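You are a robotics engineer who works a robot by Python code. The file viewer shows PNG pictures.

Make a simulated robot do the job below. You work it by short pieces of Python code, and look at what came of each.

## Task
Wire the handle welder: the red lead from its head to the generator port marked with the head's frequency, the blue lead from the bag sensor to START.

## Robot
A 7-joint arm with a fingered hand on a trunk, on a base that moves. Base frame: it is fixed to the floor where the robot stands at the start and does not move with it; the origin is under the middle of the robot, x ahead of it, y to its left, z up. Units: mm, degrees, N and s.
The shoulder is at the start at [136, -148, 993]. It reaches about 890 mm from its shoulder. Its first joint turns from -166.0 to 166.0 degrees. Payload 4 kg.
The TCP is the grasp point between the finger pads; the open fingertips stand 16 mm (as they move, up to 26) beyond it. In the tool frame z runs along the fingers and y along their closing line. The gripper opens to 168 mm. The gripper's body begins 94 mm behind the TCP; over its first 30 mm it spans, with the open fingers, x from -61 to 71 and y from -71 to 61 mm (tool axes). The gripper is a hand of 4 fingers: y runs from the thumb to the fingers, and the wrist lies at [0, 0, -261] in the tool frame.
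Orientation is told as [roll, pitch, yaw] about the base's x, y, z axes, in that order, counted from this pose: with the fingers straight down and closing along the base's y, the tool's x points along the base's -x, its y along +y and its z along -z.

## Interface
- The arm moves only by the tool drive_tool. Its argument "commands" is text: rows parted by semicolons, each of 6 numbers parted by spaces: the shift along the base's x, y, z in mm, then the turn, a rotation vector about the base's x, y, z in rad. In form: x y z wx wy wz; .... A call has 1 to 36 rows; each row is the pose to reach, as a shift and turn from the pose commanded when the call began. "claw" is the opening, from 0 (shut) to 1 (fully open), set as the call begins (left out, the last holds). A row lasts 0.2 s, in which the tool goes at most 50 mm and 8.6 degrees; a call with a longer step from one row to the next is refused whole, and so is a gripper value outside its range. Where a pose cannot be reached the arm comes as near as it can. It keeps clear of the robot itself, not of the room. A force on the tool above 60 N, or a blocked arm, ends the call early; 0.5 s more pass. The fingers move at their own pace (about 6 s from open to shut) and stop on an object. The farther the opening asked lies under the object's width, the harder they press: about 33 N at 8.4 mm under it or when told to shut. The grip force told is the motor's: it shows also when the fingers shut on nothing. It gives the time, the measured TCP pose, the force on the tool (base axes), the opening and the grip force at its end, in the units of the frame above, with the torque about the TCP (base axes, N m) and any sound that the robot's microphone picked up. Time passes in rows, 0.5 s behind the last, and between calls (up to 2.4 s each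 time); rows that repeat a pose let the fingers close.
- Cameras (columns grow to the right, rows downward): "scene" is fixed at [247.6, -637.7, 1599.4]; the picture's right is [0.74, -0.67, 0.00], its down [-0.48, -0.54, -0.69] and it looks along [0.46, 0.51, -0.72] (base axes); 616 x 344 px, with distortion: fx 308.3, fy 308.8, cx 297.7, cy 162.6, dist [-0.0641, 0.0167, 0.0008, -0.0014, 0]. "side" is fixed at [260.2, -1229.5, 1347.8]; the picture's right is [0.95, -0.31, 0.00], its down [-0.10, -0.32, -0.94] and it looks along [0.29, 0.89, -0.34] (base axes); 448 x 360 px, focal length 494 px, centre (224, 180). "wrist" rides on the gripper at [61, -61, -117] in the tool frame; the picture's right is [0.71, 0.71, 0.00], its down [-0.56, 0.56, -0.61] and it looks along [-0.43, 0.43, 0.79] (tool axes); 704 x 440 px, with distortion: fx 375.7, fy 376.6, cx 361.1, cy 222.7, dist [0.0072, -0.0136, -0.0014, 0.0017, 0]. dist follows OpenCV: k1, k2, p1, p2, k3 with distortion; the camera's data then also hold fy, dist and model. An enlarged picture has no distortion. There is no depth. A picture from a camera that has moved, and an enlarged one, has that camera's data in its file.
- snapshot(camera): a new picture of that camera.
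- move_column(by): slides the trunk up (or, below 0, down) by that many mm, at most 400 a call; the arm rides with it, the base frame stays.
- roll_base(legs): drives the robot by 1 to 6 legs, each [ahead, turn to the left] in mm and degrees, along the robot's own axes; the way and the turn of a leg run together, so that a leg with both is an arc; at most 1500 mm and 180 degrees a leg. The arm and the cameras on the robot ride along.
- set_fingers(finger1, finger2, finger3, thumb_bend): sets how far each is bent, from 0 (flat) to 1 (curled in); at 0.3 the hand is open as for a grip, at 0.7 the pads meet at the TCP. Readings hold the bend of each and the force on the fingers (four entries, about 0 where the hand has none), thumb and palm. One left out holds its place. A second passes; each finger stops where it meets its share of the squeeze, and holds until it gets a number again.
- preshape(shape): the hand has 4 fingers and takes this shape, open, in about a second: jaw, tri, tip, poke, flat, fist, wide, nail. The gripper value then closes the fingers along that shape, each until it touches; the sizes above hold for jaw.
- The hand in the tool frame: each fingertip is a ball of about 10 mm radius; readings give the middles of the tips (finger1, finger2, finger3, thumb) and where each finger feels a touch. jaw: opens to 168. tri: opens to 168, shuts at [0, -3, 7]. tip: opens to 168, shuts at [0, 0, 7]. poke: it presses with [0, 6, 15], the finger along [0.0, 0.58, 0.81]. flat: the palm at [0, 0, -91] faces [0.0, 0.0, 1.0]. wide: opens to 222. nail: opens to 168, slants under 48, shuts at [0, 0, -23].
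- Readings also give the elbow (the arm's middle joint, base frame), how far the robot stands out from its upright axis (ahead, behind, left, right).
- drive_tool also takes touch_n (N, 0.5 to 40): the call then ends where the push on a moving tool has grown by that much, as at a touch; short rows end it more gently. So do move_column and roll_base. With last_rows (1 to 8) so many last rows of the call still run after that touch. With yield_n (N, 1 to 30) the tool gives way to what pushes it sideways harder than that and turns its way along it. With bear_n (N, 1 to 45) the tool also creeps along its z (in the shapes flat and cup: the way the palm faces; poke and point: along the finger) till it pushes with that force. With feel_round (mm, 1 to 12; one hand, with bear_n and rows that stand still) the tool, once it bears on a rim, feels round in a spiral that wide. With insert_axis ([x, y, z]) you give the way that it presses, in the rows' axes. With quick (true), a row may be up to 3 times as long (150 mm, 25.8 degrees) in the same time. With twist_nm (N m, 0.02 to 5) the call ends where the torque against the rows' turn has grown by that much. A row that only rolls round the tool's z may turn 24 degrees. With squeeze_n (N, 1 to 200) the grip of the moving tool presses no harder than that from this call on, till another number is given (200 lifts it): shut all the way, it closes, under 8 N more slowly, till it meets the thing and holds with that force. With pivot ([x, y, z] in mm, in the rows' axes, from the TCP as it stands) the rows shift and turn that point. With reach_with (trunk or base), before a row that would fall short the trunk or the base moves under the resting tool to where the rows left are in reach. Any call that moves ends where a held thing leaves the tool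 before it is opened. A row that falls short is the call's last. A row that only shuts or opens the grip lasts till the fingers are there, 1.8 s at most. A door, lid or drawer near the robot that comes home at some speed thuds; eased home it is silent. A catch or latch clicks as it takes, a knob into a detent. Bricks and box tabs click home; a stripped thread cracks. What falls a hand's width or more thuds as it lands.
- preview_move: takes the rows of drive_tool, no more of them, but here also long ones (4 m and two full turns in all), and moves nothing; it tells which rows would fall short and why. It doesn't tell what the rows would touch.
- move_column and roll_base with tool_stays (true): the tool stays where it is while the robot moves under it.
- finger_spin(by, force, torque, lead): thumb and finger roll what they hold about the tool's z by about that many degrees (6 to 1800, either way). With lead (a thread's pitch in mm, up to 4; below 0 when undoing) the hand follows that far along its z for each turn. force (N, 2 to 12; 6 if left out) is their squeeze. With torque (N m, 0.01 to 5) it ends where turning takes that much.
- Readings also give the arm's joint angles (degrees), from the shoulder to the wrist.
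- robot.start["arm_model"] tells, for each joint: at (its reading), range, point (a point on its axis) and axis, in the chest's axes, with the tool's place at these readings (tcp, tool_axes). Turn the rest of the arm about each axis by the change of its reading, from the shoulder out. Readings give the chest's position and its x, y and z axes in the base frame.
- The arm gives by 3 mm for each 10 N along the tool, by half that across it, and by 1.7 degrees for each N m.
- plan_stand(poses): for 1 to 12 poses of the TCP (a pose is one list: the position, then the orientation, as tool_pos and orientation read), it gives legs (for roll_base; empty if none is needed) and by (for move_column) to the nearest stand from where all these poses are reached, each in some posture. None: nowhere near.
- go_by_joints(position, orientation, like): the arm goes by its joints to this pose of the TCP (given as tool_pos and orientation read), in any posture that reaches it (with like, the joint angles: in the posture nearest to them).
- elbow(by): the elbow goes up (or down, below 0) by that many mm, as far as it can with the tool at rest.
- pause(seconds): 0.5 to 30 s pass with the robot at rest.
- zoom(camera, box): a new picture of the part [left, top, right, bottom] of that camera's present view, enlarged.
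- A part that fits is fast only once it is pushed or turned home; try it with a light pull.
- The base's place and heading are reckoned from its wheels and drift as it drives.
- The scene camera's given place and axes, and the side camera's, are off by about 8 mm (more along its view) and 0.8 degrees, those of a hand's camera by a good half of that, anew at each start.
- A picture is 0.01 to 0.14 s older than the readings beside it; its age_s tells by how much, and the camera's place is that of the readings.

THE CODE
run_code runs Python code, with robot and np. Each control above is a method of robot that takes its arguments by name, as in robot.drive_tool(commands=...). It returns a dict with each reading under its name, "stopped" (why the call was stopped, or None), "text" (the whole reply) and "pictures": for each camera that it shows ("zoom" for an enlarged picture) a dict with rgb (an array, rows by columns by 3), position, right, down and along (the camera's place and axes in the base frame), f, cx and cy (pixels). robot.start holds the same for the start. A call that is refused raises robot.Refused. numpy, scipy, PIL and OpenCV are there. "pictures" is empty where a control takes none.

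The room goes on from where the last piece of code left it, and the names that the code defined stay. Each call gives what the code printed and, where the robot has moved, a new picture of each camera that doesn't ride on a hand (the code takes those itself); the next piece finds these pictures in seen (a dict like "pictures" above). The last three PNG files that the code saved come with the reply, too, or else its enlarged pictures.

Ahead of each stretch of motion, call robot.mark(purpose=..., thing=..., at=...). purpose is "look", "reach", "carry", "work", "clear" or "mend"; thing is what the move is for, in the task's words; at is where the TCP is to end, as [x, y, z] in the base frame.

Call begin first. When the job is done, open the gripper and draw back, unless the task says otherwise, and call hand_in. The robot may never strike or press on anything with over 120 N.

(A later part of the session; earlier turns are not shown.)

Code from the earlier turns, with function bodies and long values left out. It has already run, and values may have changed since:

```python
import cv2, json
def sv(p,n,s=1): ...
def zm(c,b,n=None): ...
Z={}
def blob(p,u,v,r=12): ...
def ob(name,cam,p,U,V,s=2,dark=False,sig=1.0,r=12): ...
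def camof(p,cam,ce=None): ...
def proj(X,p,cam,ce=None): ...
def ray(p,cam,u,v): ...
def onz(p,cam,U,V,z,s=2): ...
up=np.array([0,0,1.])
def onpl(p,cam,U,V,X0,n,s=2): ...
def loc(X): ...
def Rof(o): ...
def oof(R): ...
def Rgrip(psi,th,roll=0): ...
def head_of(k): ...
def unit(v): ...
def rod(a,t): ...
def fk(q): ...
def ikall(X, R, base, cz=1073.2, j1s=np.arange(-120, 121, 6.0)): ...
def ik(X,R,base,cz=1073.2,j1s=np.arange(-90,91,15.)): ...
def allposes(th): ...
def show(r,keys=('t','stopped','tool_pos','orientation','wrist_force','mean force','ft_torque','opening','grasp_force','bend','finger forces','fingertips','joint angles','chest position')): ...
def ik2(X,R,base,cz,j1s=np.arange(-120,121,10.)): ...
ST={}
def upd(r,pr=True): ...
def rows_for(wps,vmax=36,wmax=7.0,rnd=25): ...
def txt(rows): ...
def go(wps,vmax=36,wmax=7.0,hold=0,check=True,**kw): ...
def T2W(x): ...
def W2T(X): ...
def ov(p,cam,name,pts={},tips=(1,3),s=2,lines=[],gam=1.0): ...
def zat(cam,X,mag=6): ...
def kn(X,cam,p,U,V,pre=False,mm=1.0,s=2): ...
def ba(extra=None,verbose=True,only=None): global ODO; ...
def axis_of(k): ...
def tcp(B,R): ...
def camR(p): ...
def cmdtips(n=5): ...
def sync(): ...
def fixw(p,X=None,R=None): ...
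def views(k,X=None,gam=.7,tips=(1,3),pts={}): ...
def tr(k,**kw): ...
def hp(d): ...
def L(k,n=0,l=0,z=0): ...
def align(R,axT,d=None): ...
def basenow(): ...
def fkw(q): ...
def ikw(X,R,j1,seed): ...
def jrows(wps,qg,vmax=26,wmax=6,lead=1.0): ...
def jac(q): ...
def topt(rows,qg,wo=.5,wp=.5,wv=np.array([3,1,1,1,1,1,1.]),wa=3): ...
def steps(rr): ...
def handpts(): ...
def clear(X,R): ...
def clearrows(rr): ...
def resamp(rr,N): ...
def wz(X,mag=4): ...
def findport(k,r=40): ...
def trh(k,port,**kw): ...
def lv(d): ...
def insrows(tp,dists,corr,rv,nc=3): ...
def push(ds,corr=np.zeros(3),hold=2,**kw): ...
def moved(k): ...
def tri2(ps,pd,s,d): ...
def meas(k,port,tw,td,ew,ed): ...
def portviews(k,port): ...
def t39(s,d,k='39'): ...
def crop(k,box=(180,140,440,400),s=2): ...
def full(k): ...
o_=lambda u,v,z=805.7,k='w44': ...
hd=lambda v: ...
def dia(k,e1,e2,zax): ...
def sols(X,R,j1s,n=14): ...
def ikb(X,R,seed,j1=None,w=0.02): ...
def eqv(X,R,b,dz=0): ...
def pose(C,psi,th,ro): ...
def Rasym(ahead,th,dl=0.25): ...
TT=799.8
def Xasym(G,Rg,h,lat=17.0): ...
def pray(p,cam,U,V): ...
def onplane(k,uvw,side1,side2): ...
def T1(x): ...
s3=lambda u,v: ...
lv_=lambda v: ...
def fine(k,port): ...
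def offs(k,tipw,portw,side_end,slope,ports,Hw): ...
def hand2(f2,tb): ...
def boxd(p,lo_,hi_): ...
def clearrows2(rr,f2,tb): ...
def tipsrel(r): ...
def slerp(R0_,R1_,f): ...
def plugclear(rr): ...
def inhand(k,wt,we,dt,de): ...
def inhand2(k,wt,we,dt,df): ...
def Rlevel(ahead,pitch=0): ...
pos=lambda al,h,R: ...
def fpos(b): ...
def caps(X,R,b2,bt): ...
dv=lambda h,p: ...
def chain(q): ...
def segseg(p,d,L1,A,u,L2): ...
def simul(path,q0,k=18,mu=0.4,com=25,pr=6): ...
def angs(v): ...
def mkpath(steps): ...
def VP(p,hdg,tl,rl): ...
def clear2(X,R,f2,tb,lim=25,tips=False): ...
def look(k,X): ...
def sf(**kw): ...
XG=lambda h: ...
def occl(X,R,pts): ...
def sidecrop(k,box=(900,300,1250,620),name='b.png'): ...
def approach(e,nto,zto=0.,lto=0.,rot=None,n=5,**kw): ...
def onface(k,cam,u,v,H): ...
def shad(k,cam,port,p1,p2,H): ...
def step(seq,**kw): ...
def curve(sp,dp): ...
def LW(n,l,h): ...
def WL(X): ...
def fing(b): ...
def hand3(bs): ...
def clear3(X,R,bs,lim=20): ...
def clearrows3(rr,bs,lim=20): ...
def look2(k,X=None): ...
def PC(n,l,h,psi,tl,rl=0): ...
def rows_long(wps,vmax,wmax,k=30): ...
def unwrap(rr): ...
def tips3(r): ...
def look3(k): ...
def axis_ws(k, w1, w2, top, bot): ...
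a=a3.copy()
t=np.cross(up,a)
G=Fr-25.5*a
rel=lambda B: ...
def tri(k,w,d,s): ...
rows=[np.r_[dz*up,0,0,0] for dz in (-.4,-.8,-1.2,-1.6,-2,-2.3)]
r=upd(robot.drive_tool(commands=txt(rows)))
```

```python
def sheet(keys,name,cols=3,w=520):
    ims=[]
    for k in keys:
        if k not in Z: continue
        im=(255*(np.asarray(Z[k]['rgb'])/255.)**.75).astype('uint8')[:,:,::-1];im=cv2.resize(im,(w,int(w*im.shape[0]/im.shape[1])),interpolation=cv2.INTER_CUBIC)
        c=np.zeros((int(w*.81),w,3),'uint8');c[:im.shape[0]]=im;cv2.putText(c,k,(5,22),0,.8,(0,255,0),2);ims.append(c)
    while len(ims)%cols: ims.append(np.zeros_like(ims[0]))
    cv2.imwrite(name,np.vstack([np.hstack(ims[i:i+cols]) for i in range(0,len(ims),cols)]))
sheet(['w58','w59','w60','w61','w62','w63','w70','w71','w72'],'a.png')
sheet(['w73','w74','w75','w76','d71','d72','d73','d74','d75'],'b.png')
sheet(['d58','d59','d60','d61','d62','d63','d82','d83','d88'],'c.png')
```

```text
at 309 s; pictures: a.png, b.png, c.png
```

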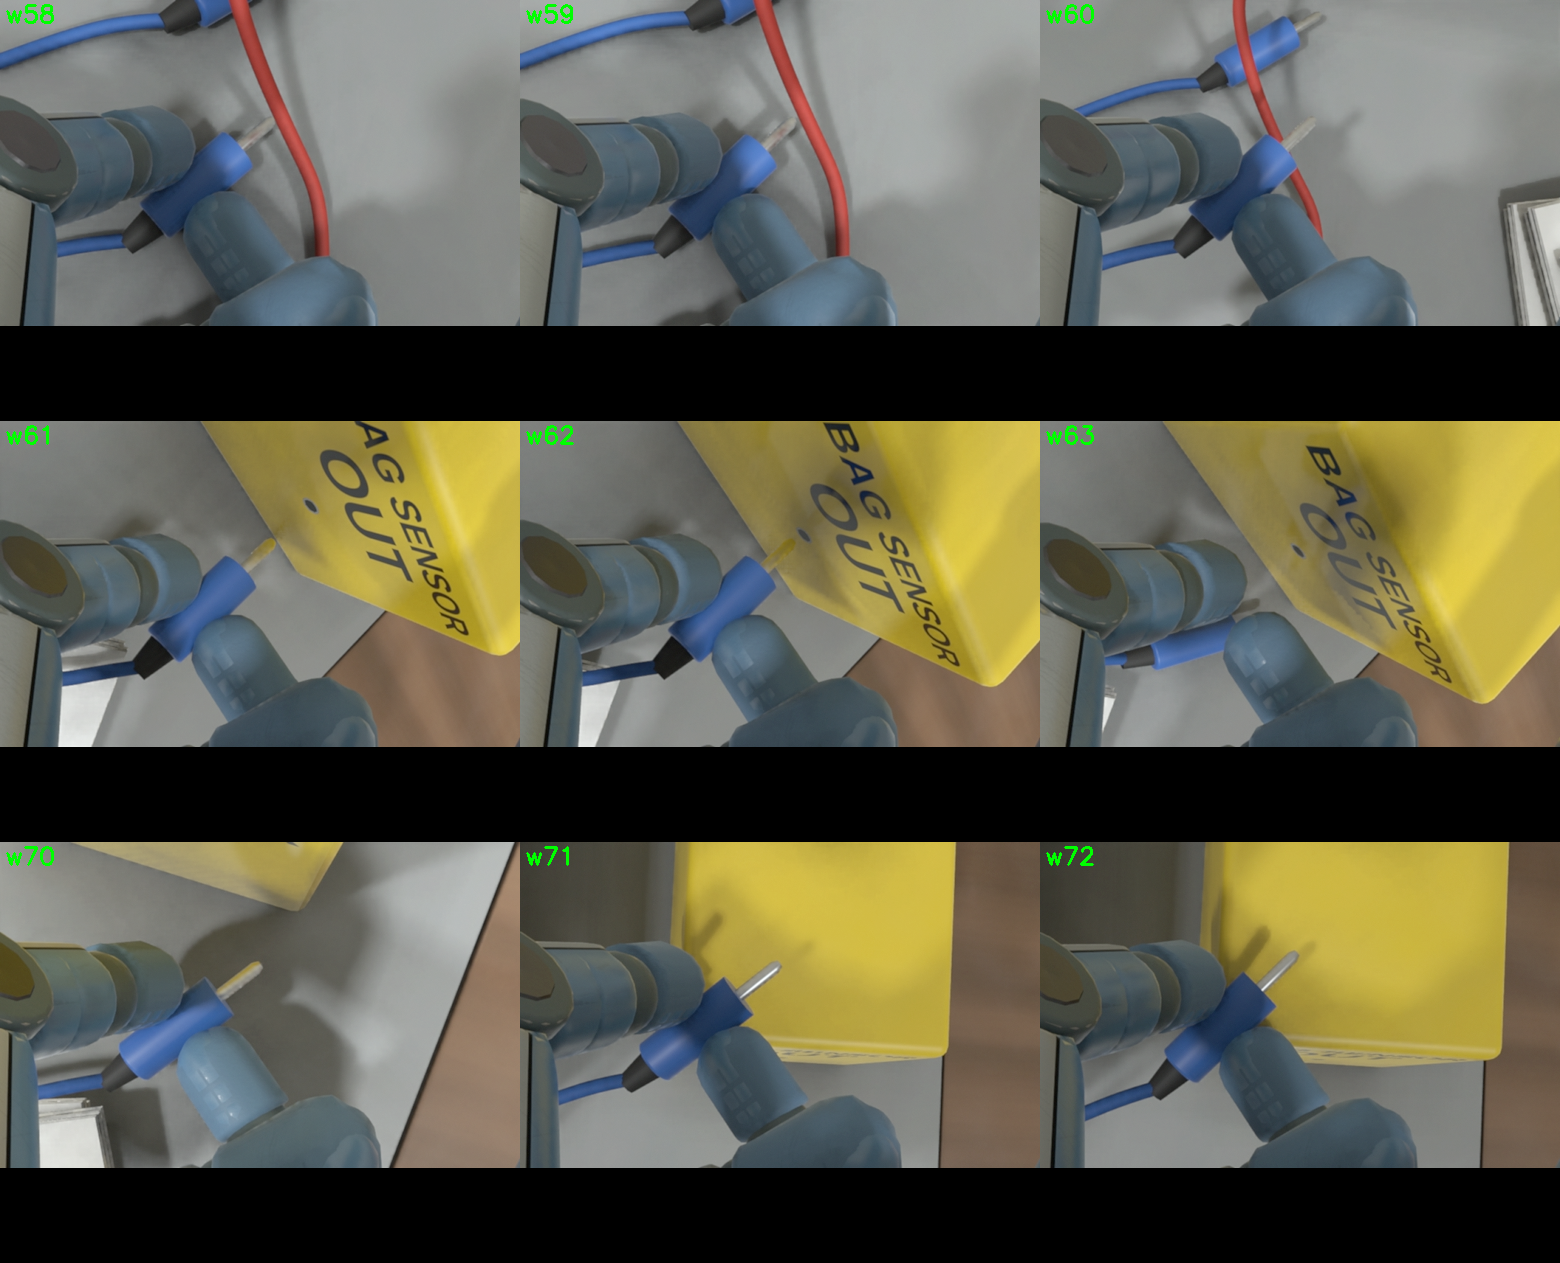

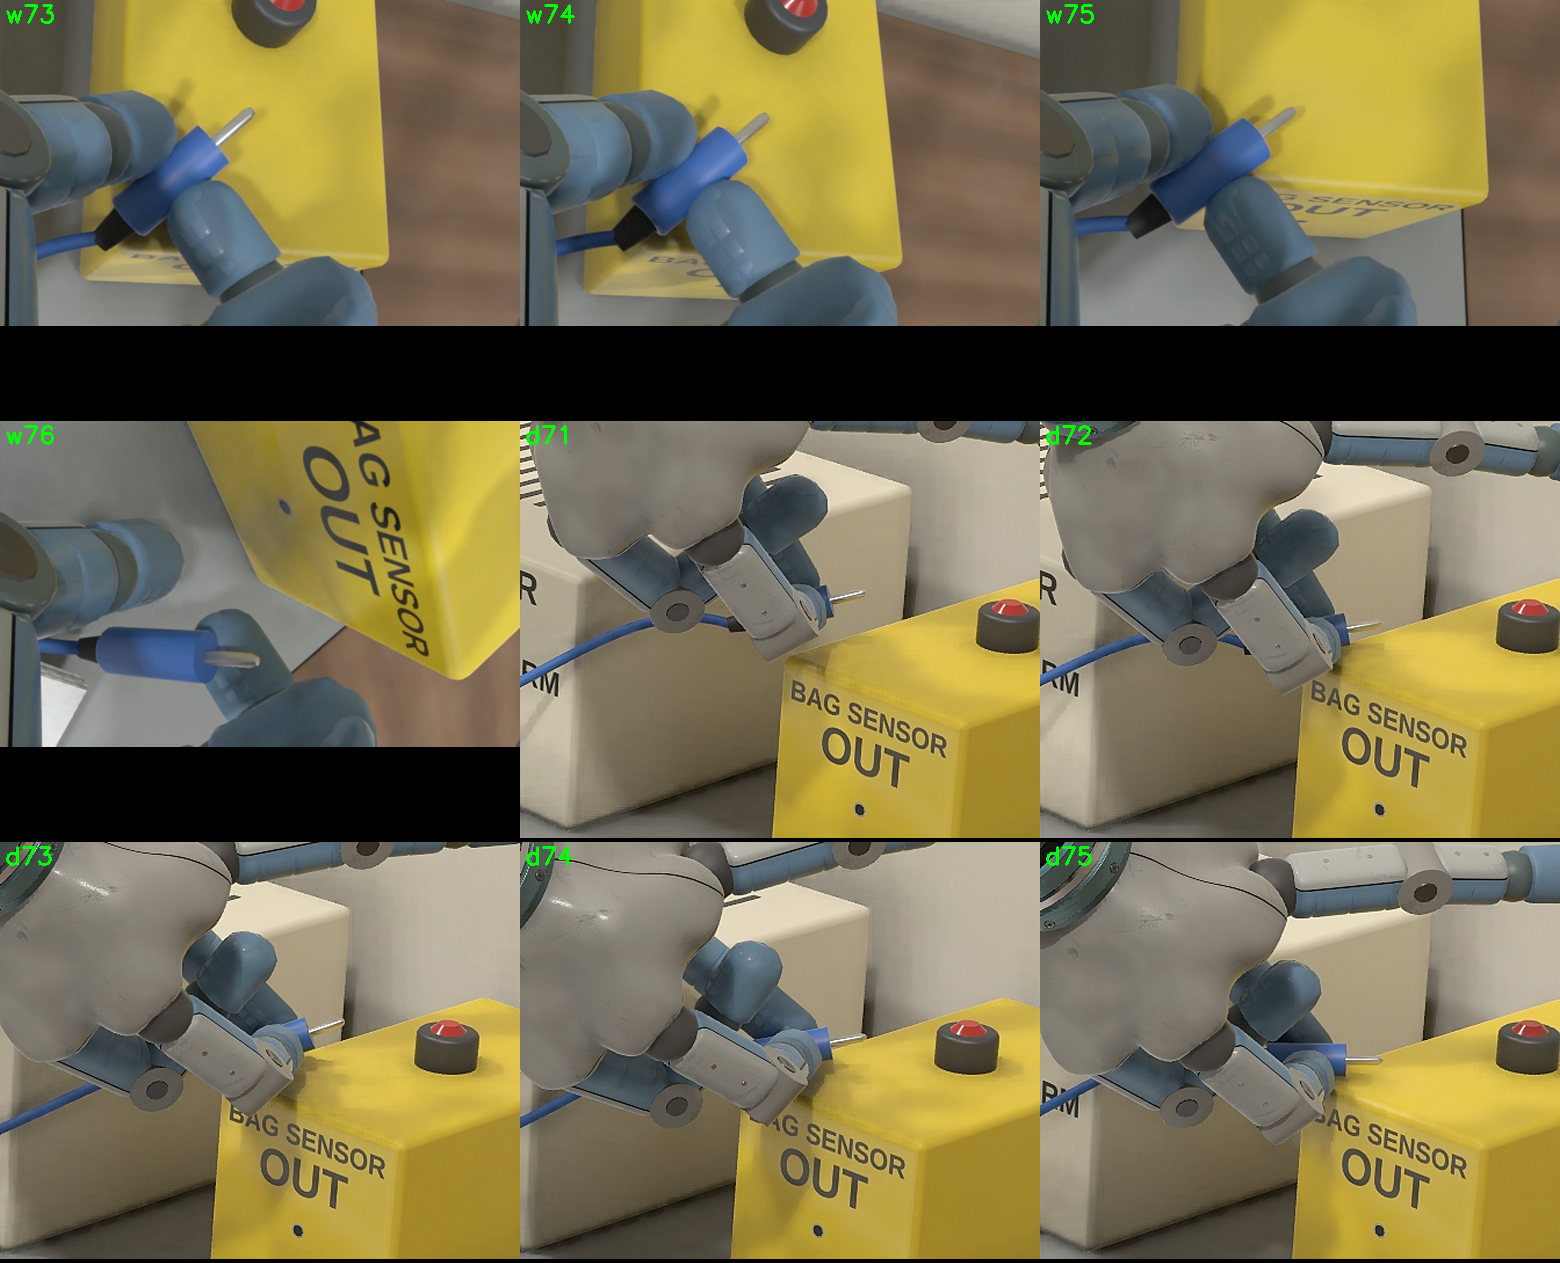

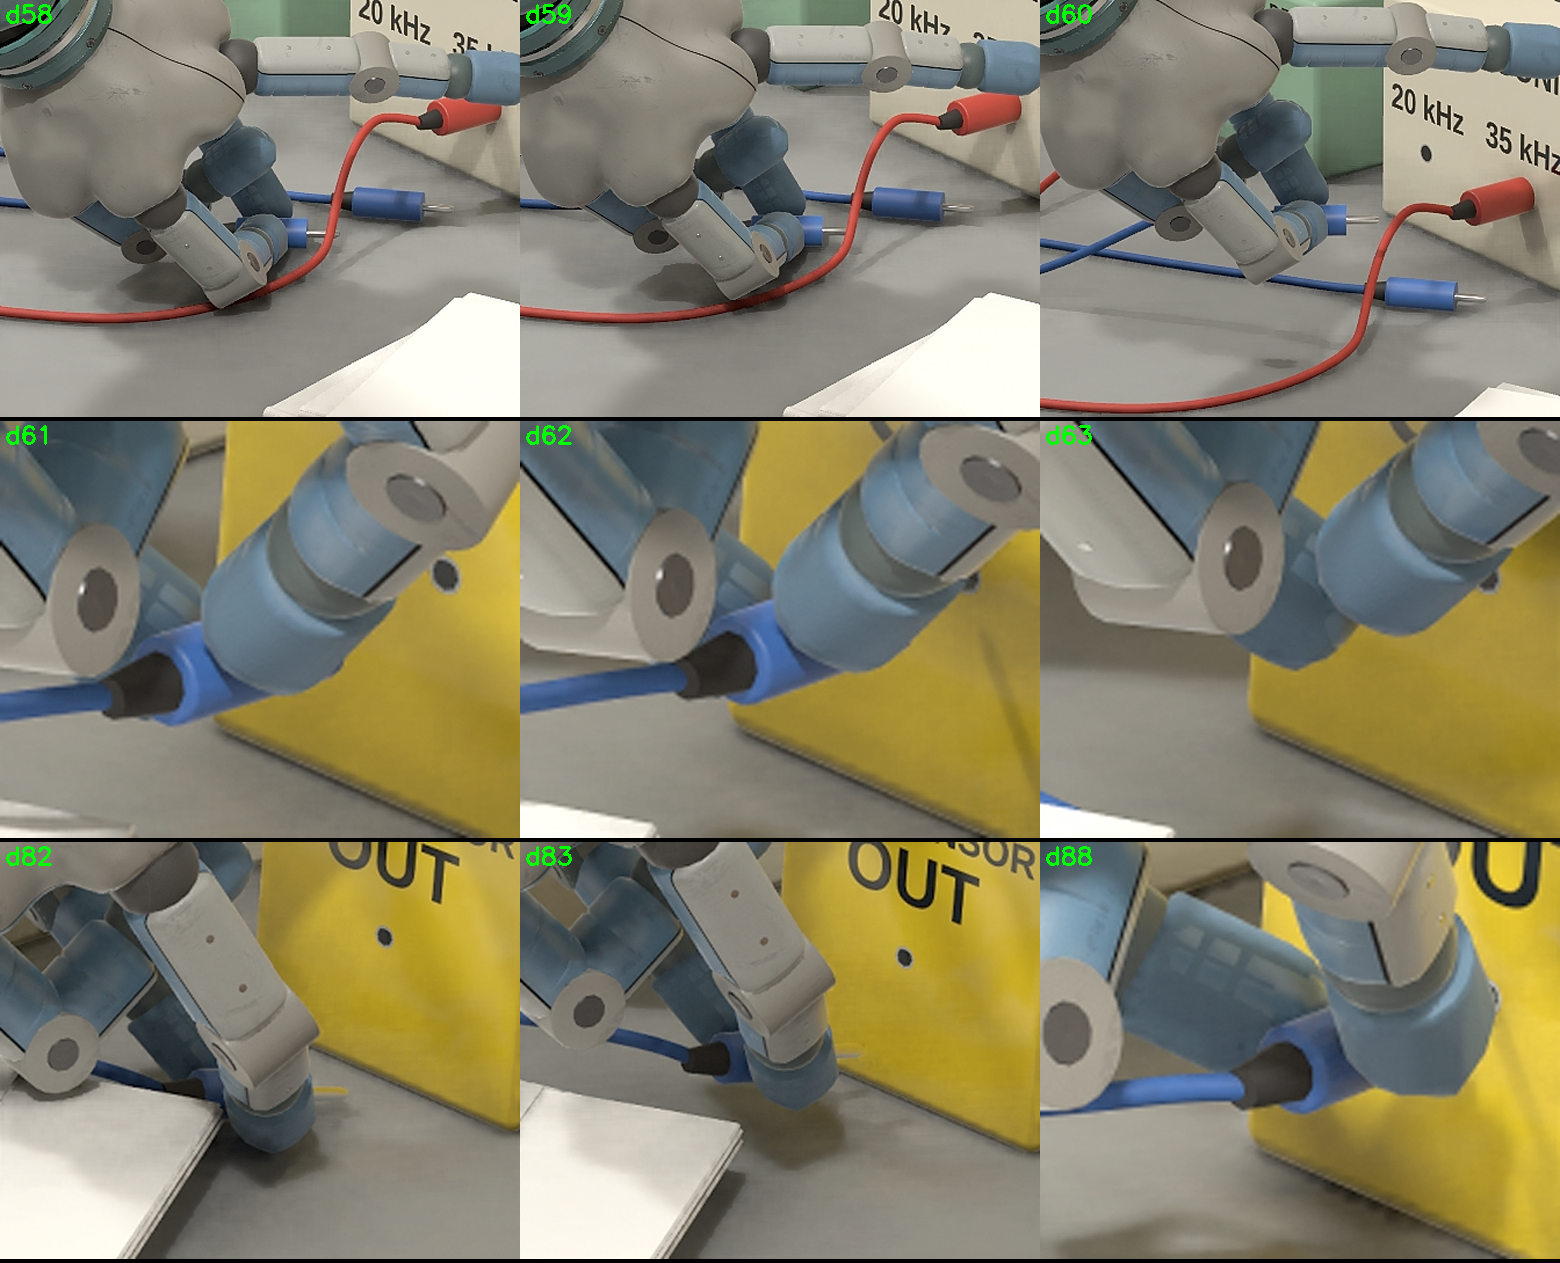

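```python
A_,B_=axis_ws('121',(863,321),(592,539),((570,437),(745,515)),((598,578),(700,630)))
A2,B2=o_(863,321,TT+6.1,'w121'),o_(592,539,TT+6.1,'w121');print(rel(A2),rel(B2),hd(A2-B2))
a=unit(((A_-B_)+(A2-B2))*[1,1,0]);t=np.cross(up,a);Fr=(A_+A2)/2;t1=Fr+13.5*a
G=Fr-25.0*a;gl=WL(G)
print('hand hd',hd(ST['R'][:,0]),'plug',hd(a))
Xt=np.array([G[0],G[1],TT+21.5])-ST['R']@[0,0,7]-0.5*t;dX=Xt-ST['X'];print(dX)
rows=[np.r_[dX*[u_,u_,v_],0,0,0] for u_,v_ in ((0,.2),(0,.55),(.1,.9),(.4,1.1),(.75,1.15),(.95,1.1),(1,1))]
pv=robot.preview_move(commands=txt(rows))['text'];assert pv.startswith('every row')
robot.mark(purpose='mend',thing='blue lead, free plug',at=[float(v) for v in Xt-[0,0,9]])
r=upd(robot.drive_tool(commands=txt(rows)))
r=sf(finger1=0.588)
sync();tips3(r);look3('122')
```

```text
121 [14.9  1.2  6.3] [-25.    1.6   6.9] len 39.9 pitch -0.8 hd -68.1
[14.9  1.1  6.1] [-25.5   1.2   6.1] -67.67440698073699
hand hd -66.50000000000001 plug -67.88832221038456
[-4.09  8.9   9.16]
t: 310.4 | tool_pos: [682.7, 26.5, 828.0] | orientation: [0.1, 1.1, 113.5] | wrist_force: [-0.2, -0.3, -0.1] | ft_torque: [-0.03, -0.02, 0.03] | opening: 27.8 | grasp_force: 0.0 | bend: [0.56, 0.66, 1.0, 0.66] | finger forces: [0.0, 0.0, 0.0, 0.1, 0.0, 0.1] | fingertips: [[38.7, -0.3, 7.2], [-0.7, 17.9, 7.3], [23.3, 0.2, -52.7], [-0.5, -18.7, 7.0]] | joint angles: [-55.2, 3.3, 27.2, 114.0, 1.2, 38.7, 172.5] | joints allow a turn about the tool's z of: [0.0, -360.0] | robot x, y, heading: [132.4, -90.2, -35.1] | chest position: [131.3, -91.2, 1072.3] | stops so far: 1
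{'finger1': 0.588} t 311.3 bend [0.58, 0.66, 1.0, 0.66] F [0.0, 0.1, 0.1, 0.0, 0.0, 0.1] f2 [-0.7 17.9  7.3] th [ -0.5 -18.7   7. ] f3 [ 23.3   0.2 -52.7] dist 36.6 []
0 [34.2 -0.1 22.2] [34.5  0.5 22.4]
1 [ -0.4 -19.1  20.9] [ -0.1 -18.6  21.2]
3 [-1.1 17.5 21.2] [-0.8 18.  21.4]
at 311 s; pictures: scene, side, b.png, a.png, c.png
```

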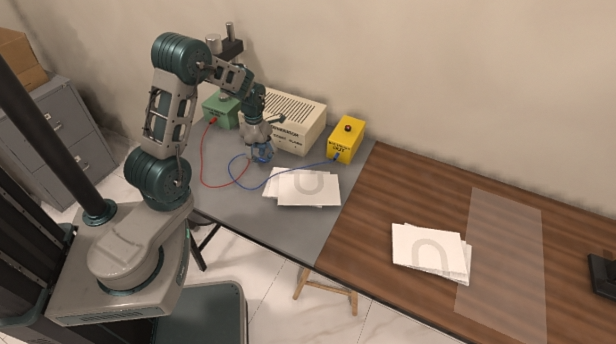

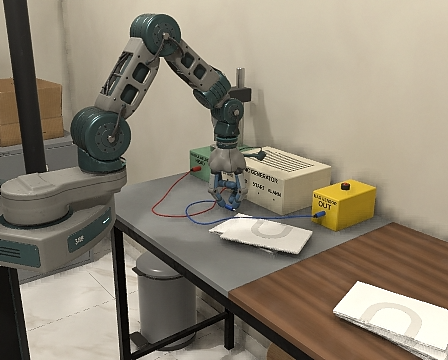

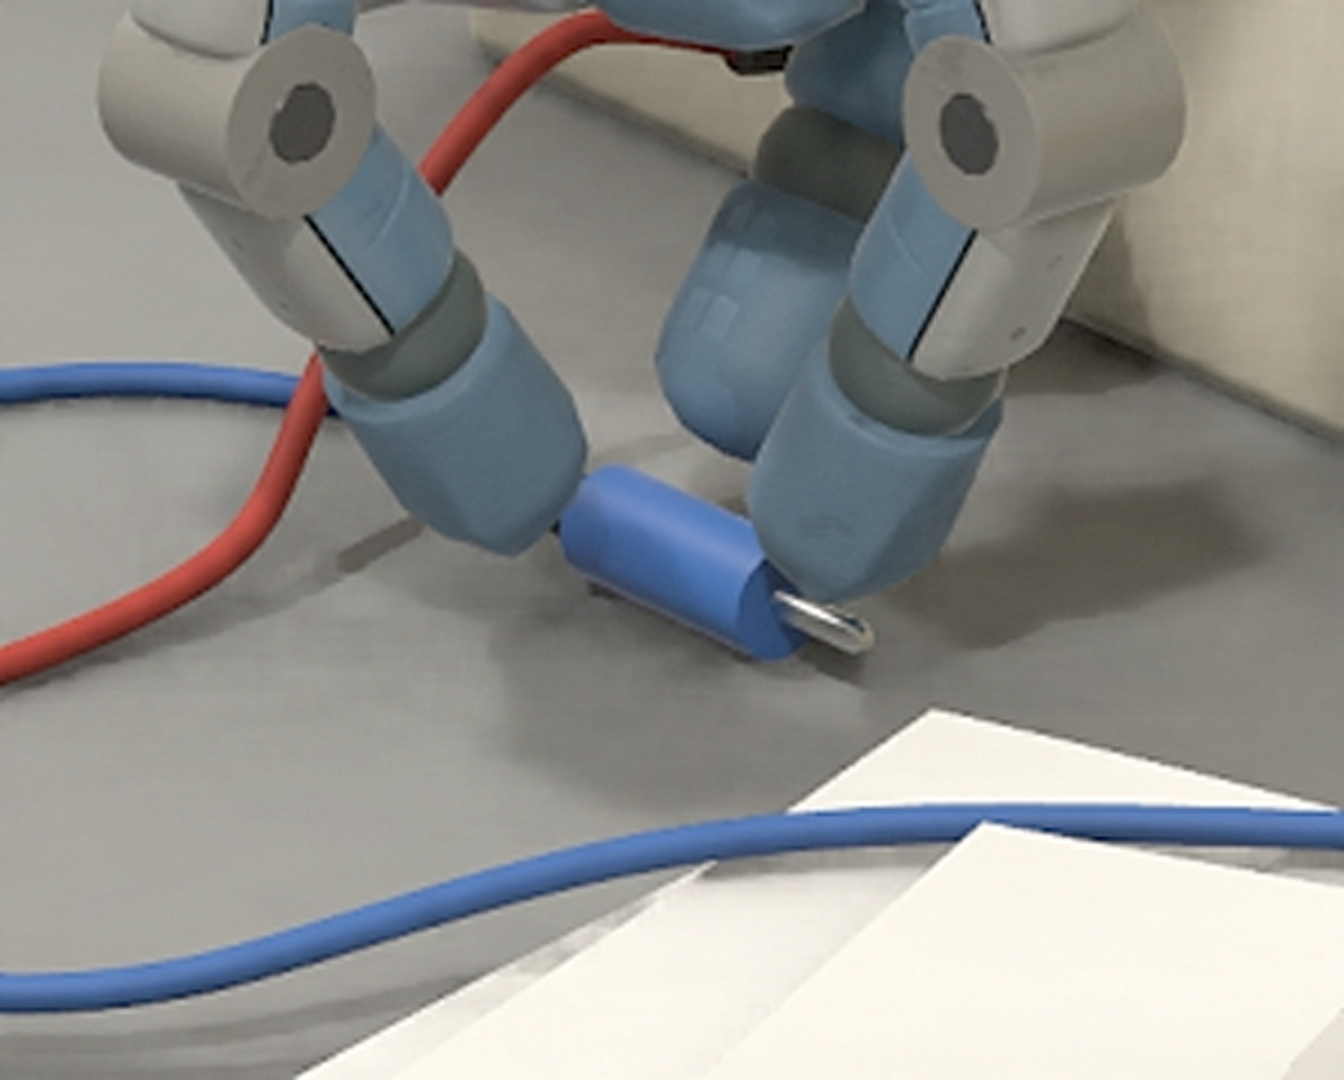

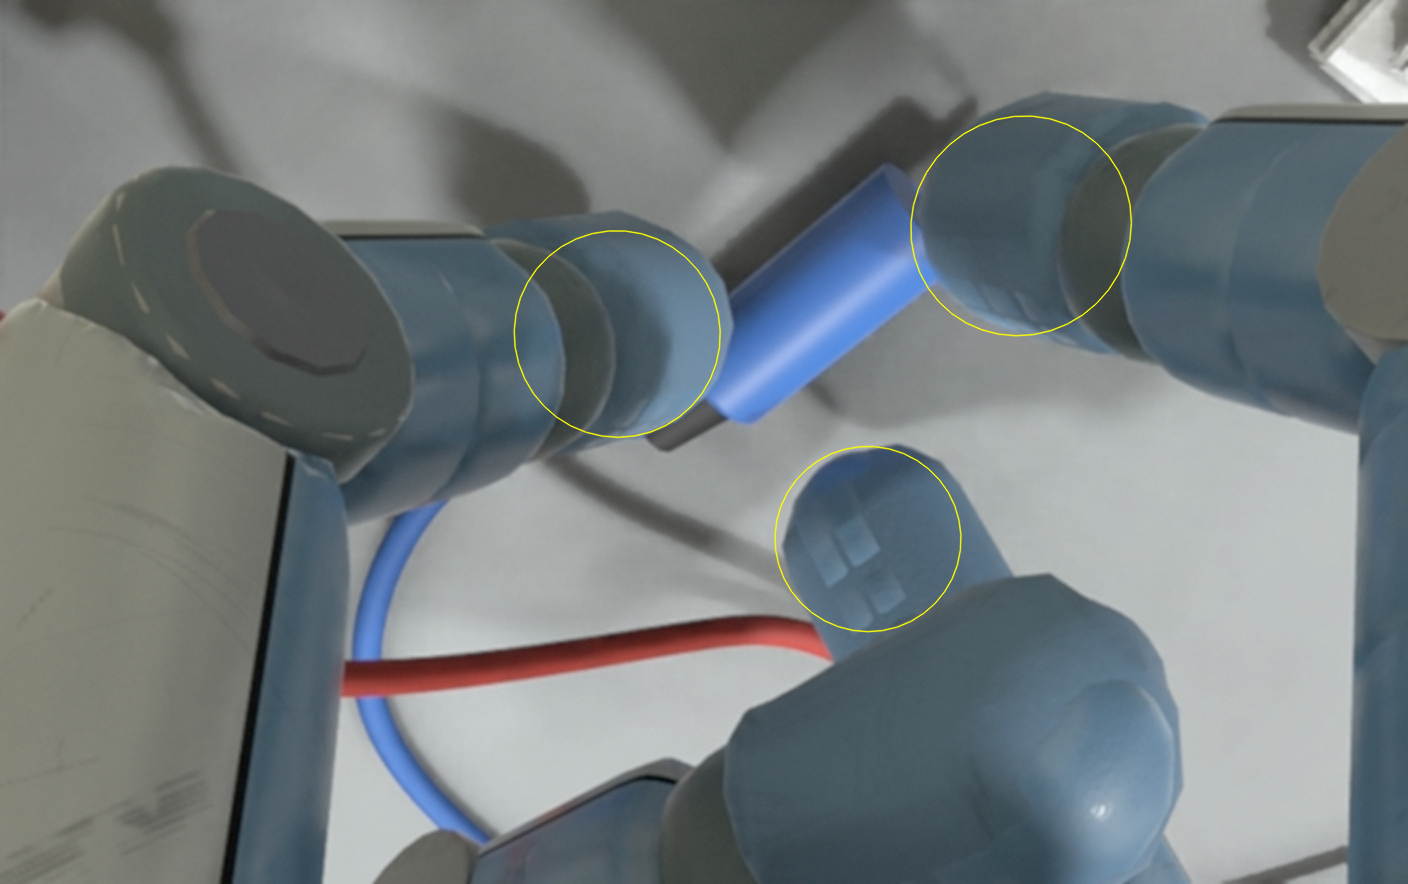

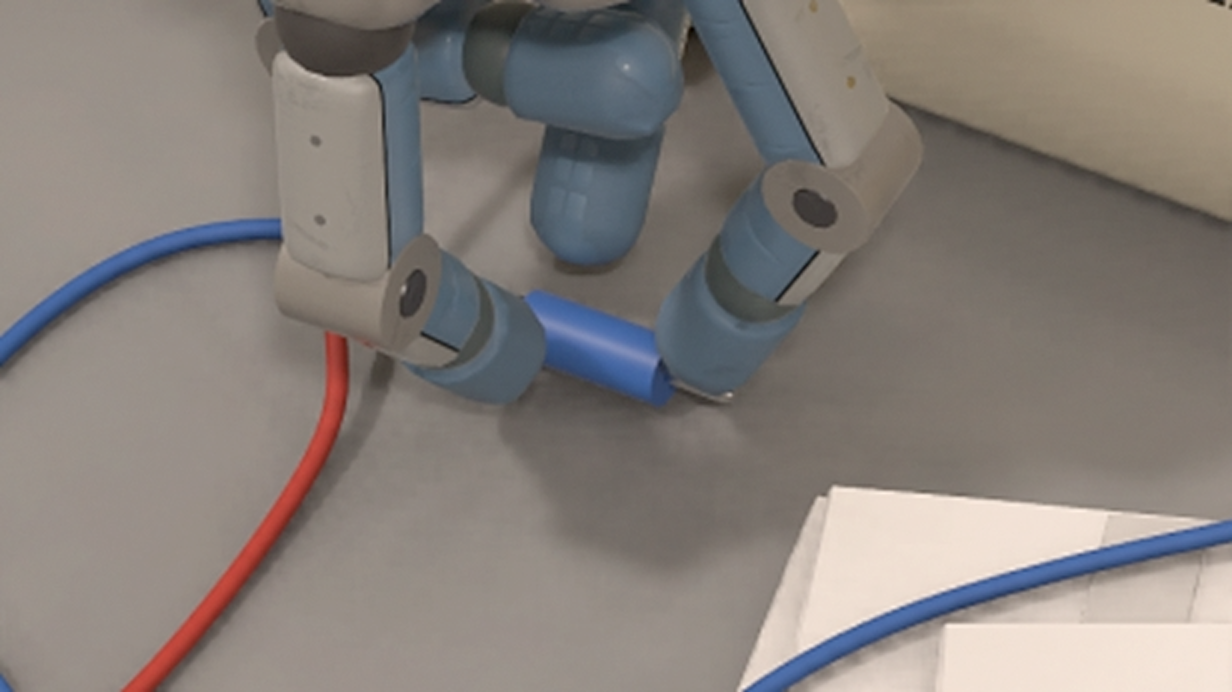

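```python
ft=np.array(ST['r']['fingertips']);print(ft)
Xm=np.array(ST['r']['tool_pos']);M=lambda p:(Xm+ST['X'])/2+ST['R']@np.array(p,float)
nail=[M(ft[0]+[2,-5.8,11.8]),M(ft[0]+[2,5.8,11.8])];n2=[M(ft[1]+[-5.8,1.2,12]),M(ft[1]+[5.8,1.2,12])];pin=[Fr,Fr+14*a]
zz=zat('side',Fr+3*a+4*up,22);Z['d122b']=zz;ov(zz,'side','b.png',tips=(0,1,3),s=3,gam=.7,lines=[nail,n2,pin])
zz=zat('scene',Fr+0*a+4*up,20);Z['s122b']=zz;ov(zz,'scene','c.png',tips=(0,1,3),gam=.7,lines=[nail,n2,pin])
```

```text
[[ 34.4  -0.3   6.7]
 [ -0.7  17.9   7.3]
 [ 23.3   0.2 -52.7]
 [ -0.5 -18.7   7. ]]
at 311 s; pictures: b.png, c.png
```

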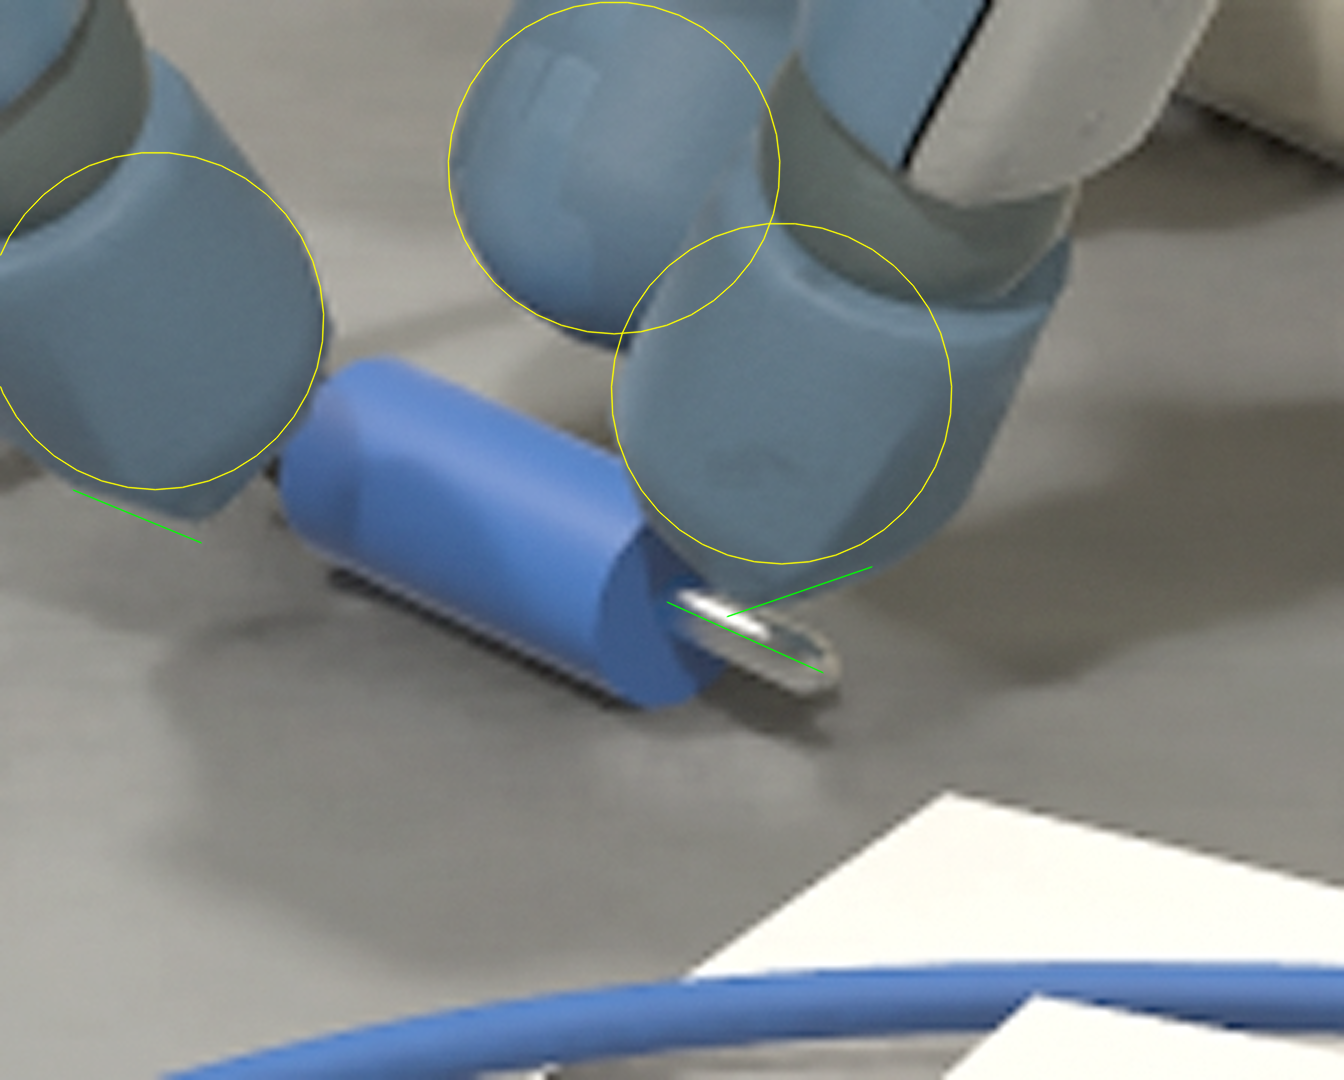

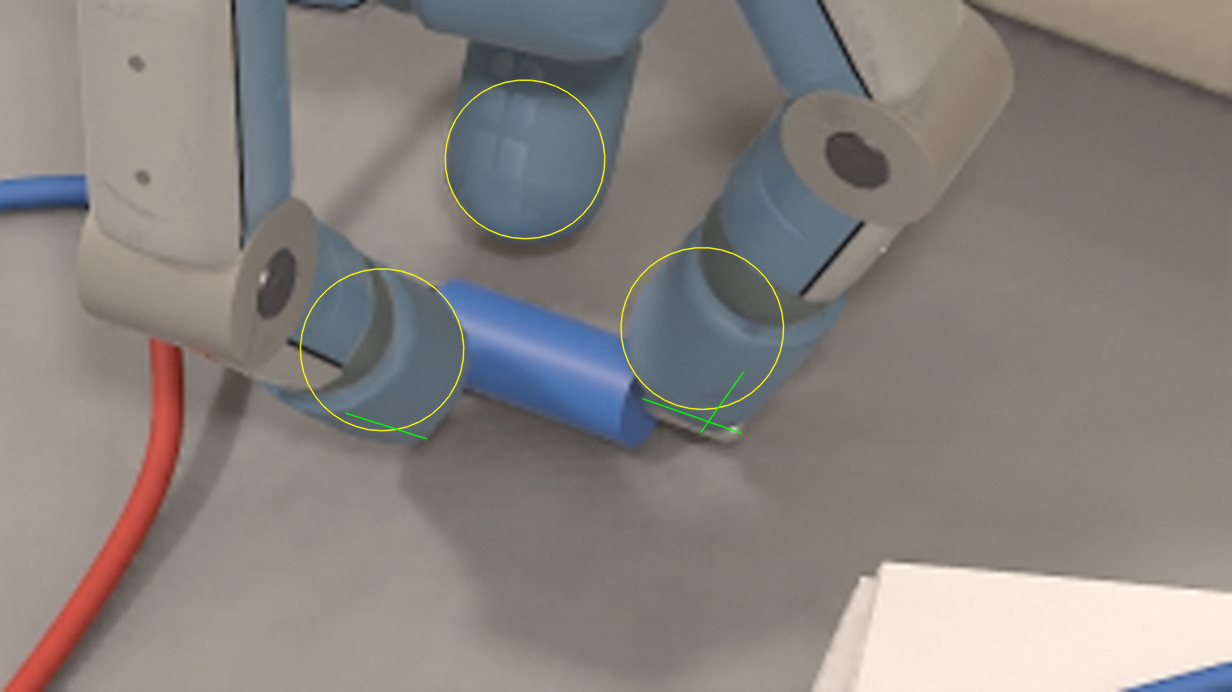

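```python
rows=[np.r_[u_*(-1.6*a+0.3*t)+dz*up,0,0,0] for u_,dz in ((.5,-.2),(1,-.7),(1,-1.4),(1,-2.1),(1,-2.7),(1,-3.2),(1,-3.6),(1,-4))]
r=upd(robot.drive_tool(commands=txt(rows)));sync();tips3(r)
def look4(k):
    look3(k);zz=zat('side',Fr-5*a+4*up,18);Z['d'+k+'b']=zz
    ov(zz,'side','b.png',tips=(),s=3,gam=.7,lines=[[Fr-30*a,Fr+14*a]])
look4('123')
```

```text
t: 313.3 | tool_pos: [683.0, 29.6, 823.1] | orientation: [0.1, 1.1, 113.5] | wrist_force: [-0.5, 0.0, 1.8] | ft_torque: [-0.03, 0.0, -0.01] | opening: 23.8 | grasp_force: 0.4 | bend: [0.58, 0.66, 1.0, 0.66] | finger forces: [1.4, 0.0, 0.0, 0.1, 0.0, 0.0] | fingertips: [[34.4, -0.3, 6.7], [-0.7, 17.9, 7.3], [23.3, 0.2, -52.7], [-0.5, -18.7, 7.0]] | touch: [[33.1, 0.4, 15.5], -, -, -] | joint angles: [-55.4, 3.2, 27.9, 113.9, 1.3, 38.2, 172.7] | joints allow a turn about the tool's z of: [0.0, -360.0] | robot x, y, heading: [132.4, -90.2, -35.1] | chest position: [131.2, -91.3, 1072.3] | stops so far: 1
0 [31.4  1.3 17.3] [32.9  0.7 18.4]
1 [ -3.2 -17.8  16. ] [ -1.7 -18.4  17.2]
3 [-3.9 18.8 16.3] [-2.4 18.2 17.4]
at 313 s; pictures: scene, side, a.png, c.png, b.png
```

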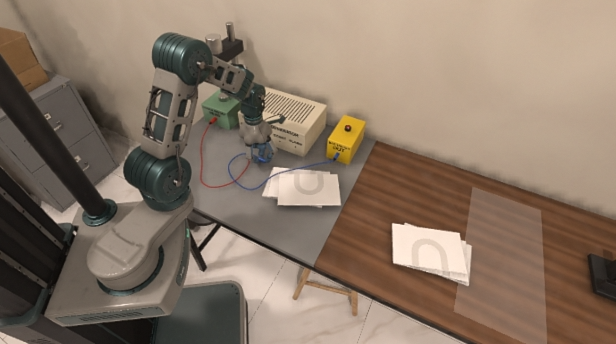

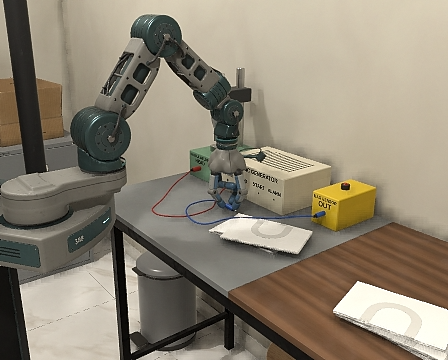

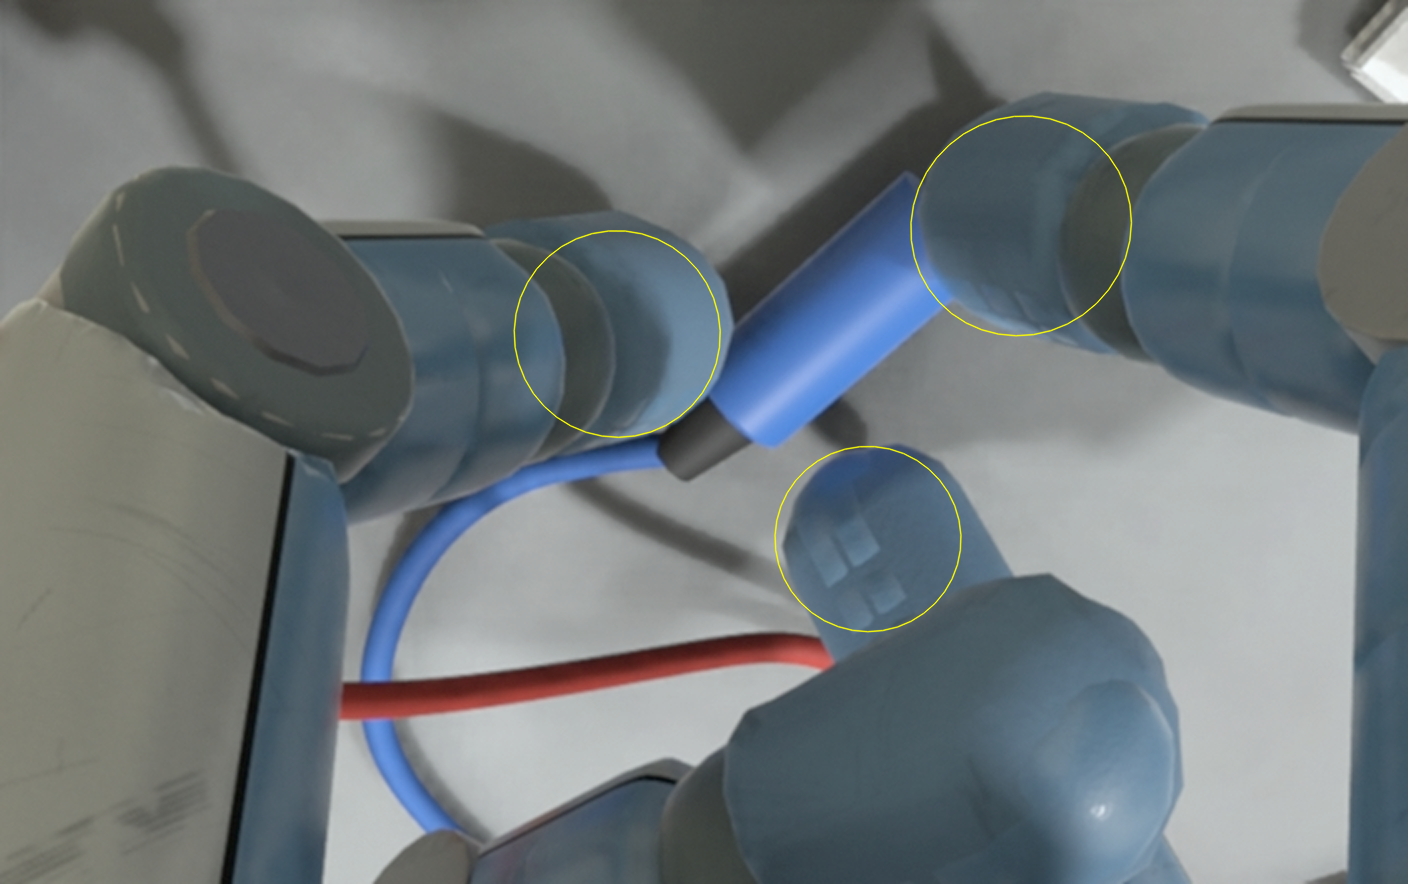

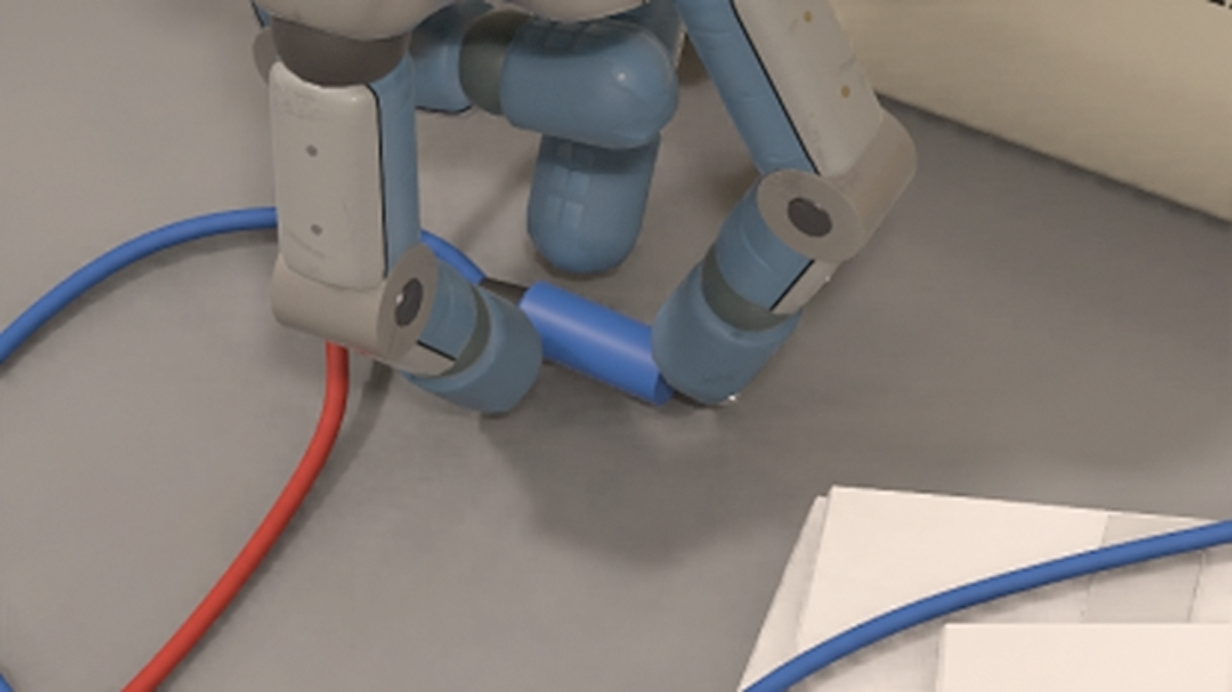

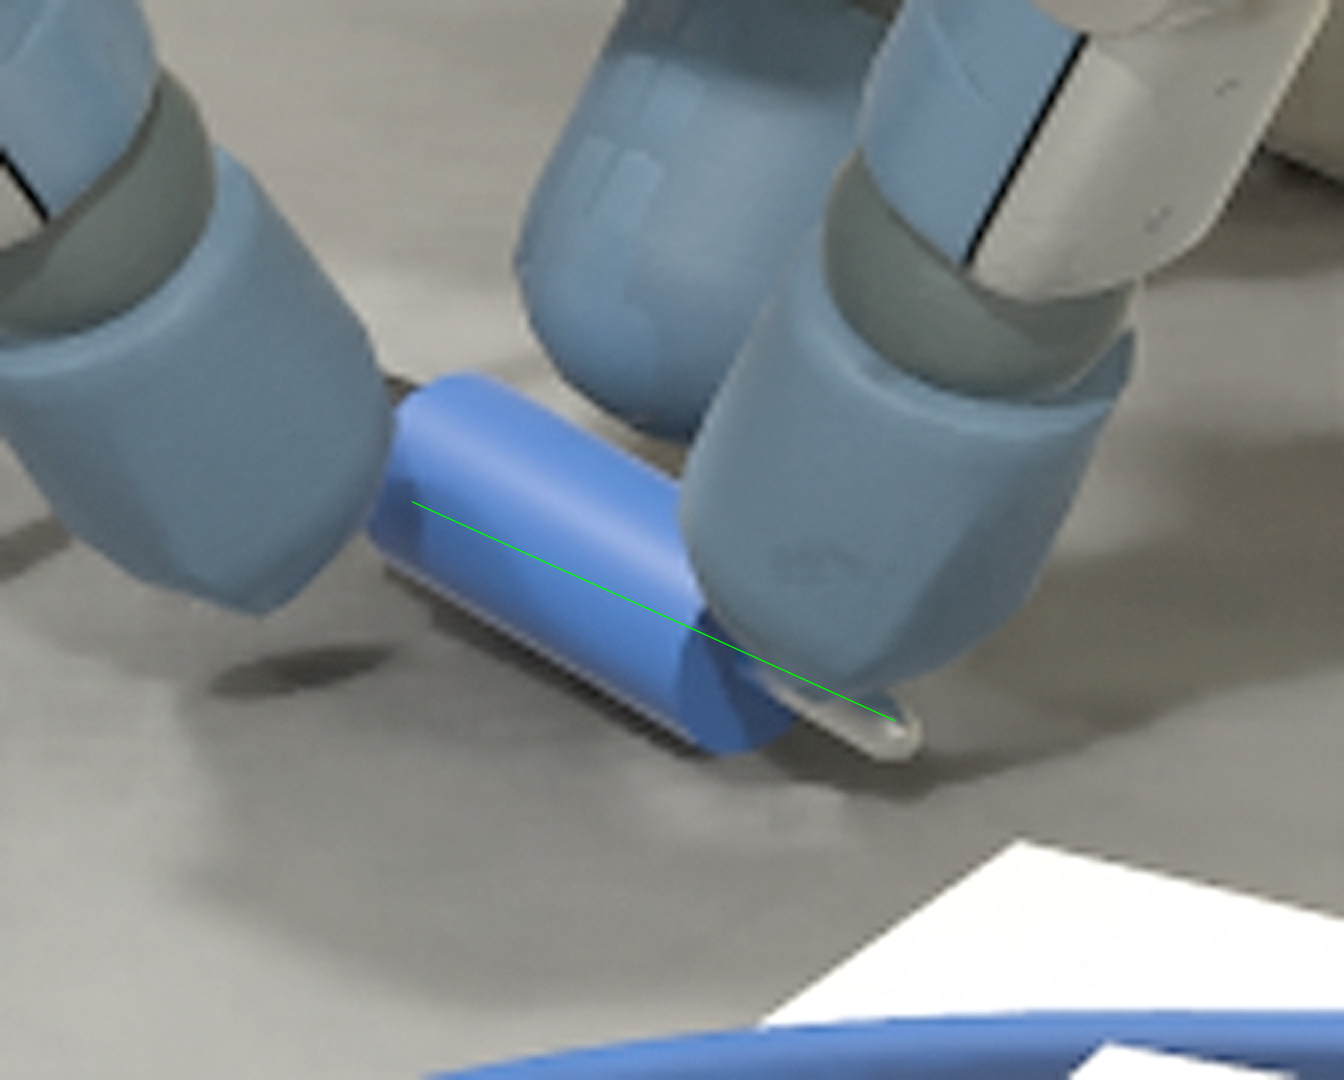

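```python
rows=[np.r_[da*a+dz*up,0,0,0] for da,dz in ((.5,-.2),(1,-.55),(1.5,-.9),(1.9,-1.2),(2.2,-1.5))]
r=upd(robot.drive_tool(commands=txt(rows)));sync();tips3(r)
look4('124')
```

```text
t: 314.8 | tool_pos: [684.3, 25.9, 822.7] | orientation: [0.1, 1.1, 113.5] | wrist_force: [-0.3, -1.0, 0.1] | ft_torque: [0.01, 0.0, 0.01] | opening: 25.1 | grasp_force: 0.3 | bend: [0.57, 0.66, 1.0, 0.66] | finger forces: [0.5, 0.0, 0.0, 0.0, 0.1, 0.2] | fingertips: [[36.4, -0.3, 7.5], [-0.7, 17.9, 7.3], [23.3, 0.2, -52.7], [-0.5, -18.7, 7.0]] | touch: [[36.0, 1.3, 17.2], -, -, -] | joint angles: [-55.1, 3.3, 28.1, 113.8, 1.2, 38.0, 172.3] | joints allow a turn about the tool's z of: [0.0, -360.0] | robot x, y, heading: [132.4, -90.2, -35.1] | chest position: [131.3, -91.2, 1072.3] | stops so far: 1
0 [37.3  1.2 16.1] [36.3  0.7 16.4]
1 [  0.7 -17.9  15.6] [ -0.4 -18.4  15.9]
3 [-0.  18.7 15.9] [-1.1 18.2 16.2]
at 315 s; pictures: scene, side, a.png, c.png, b.png
```

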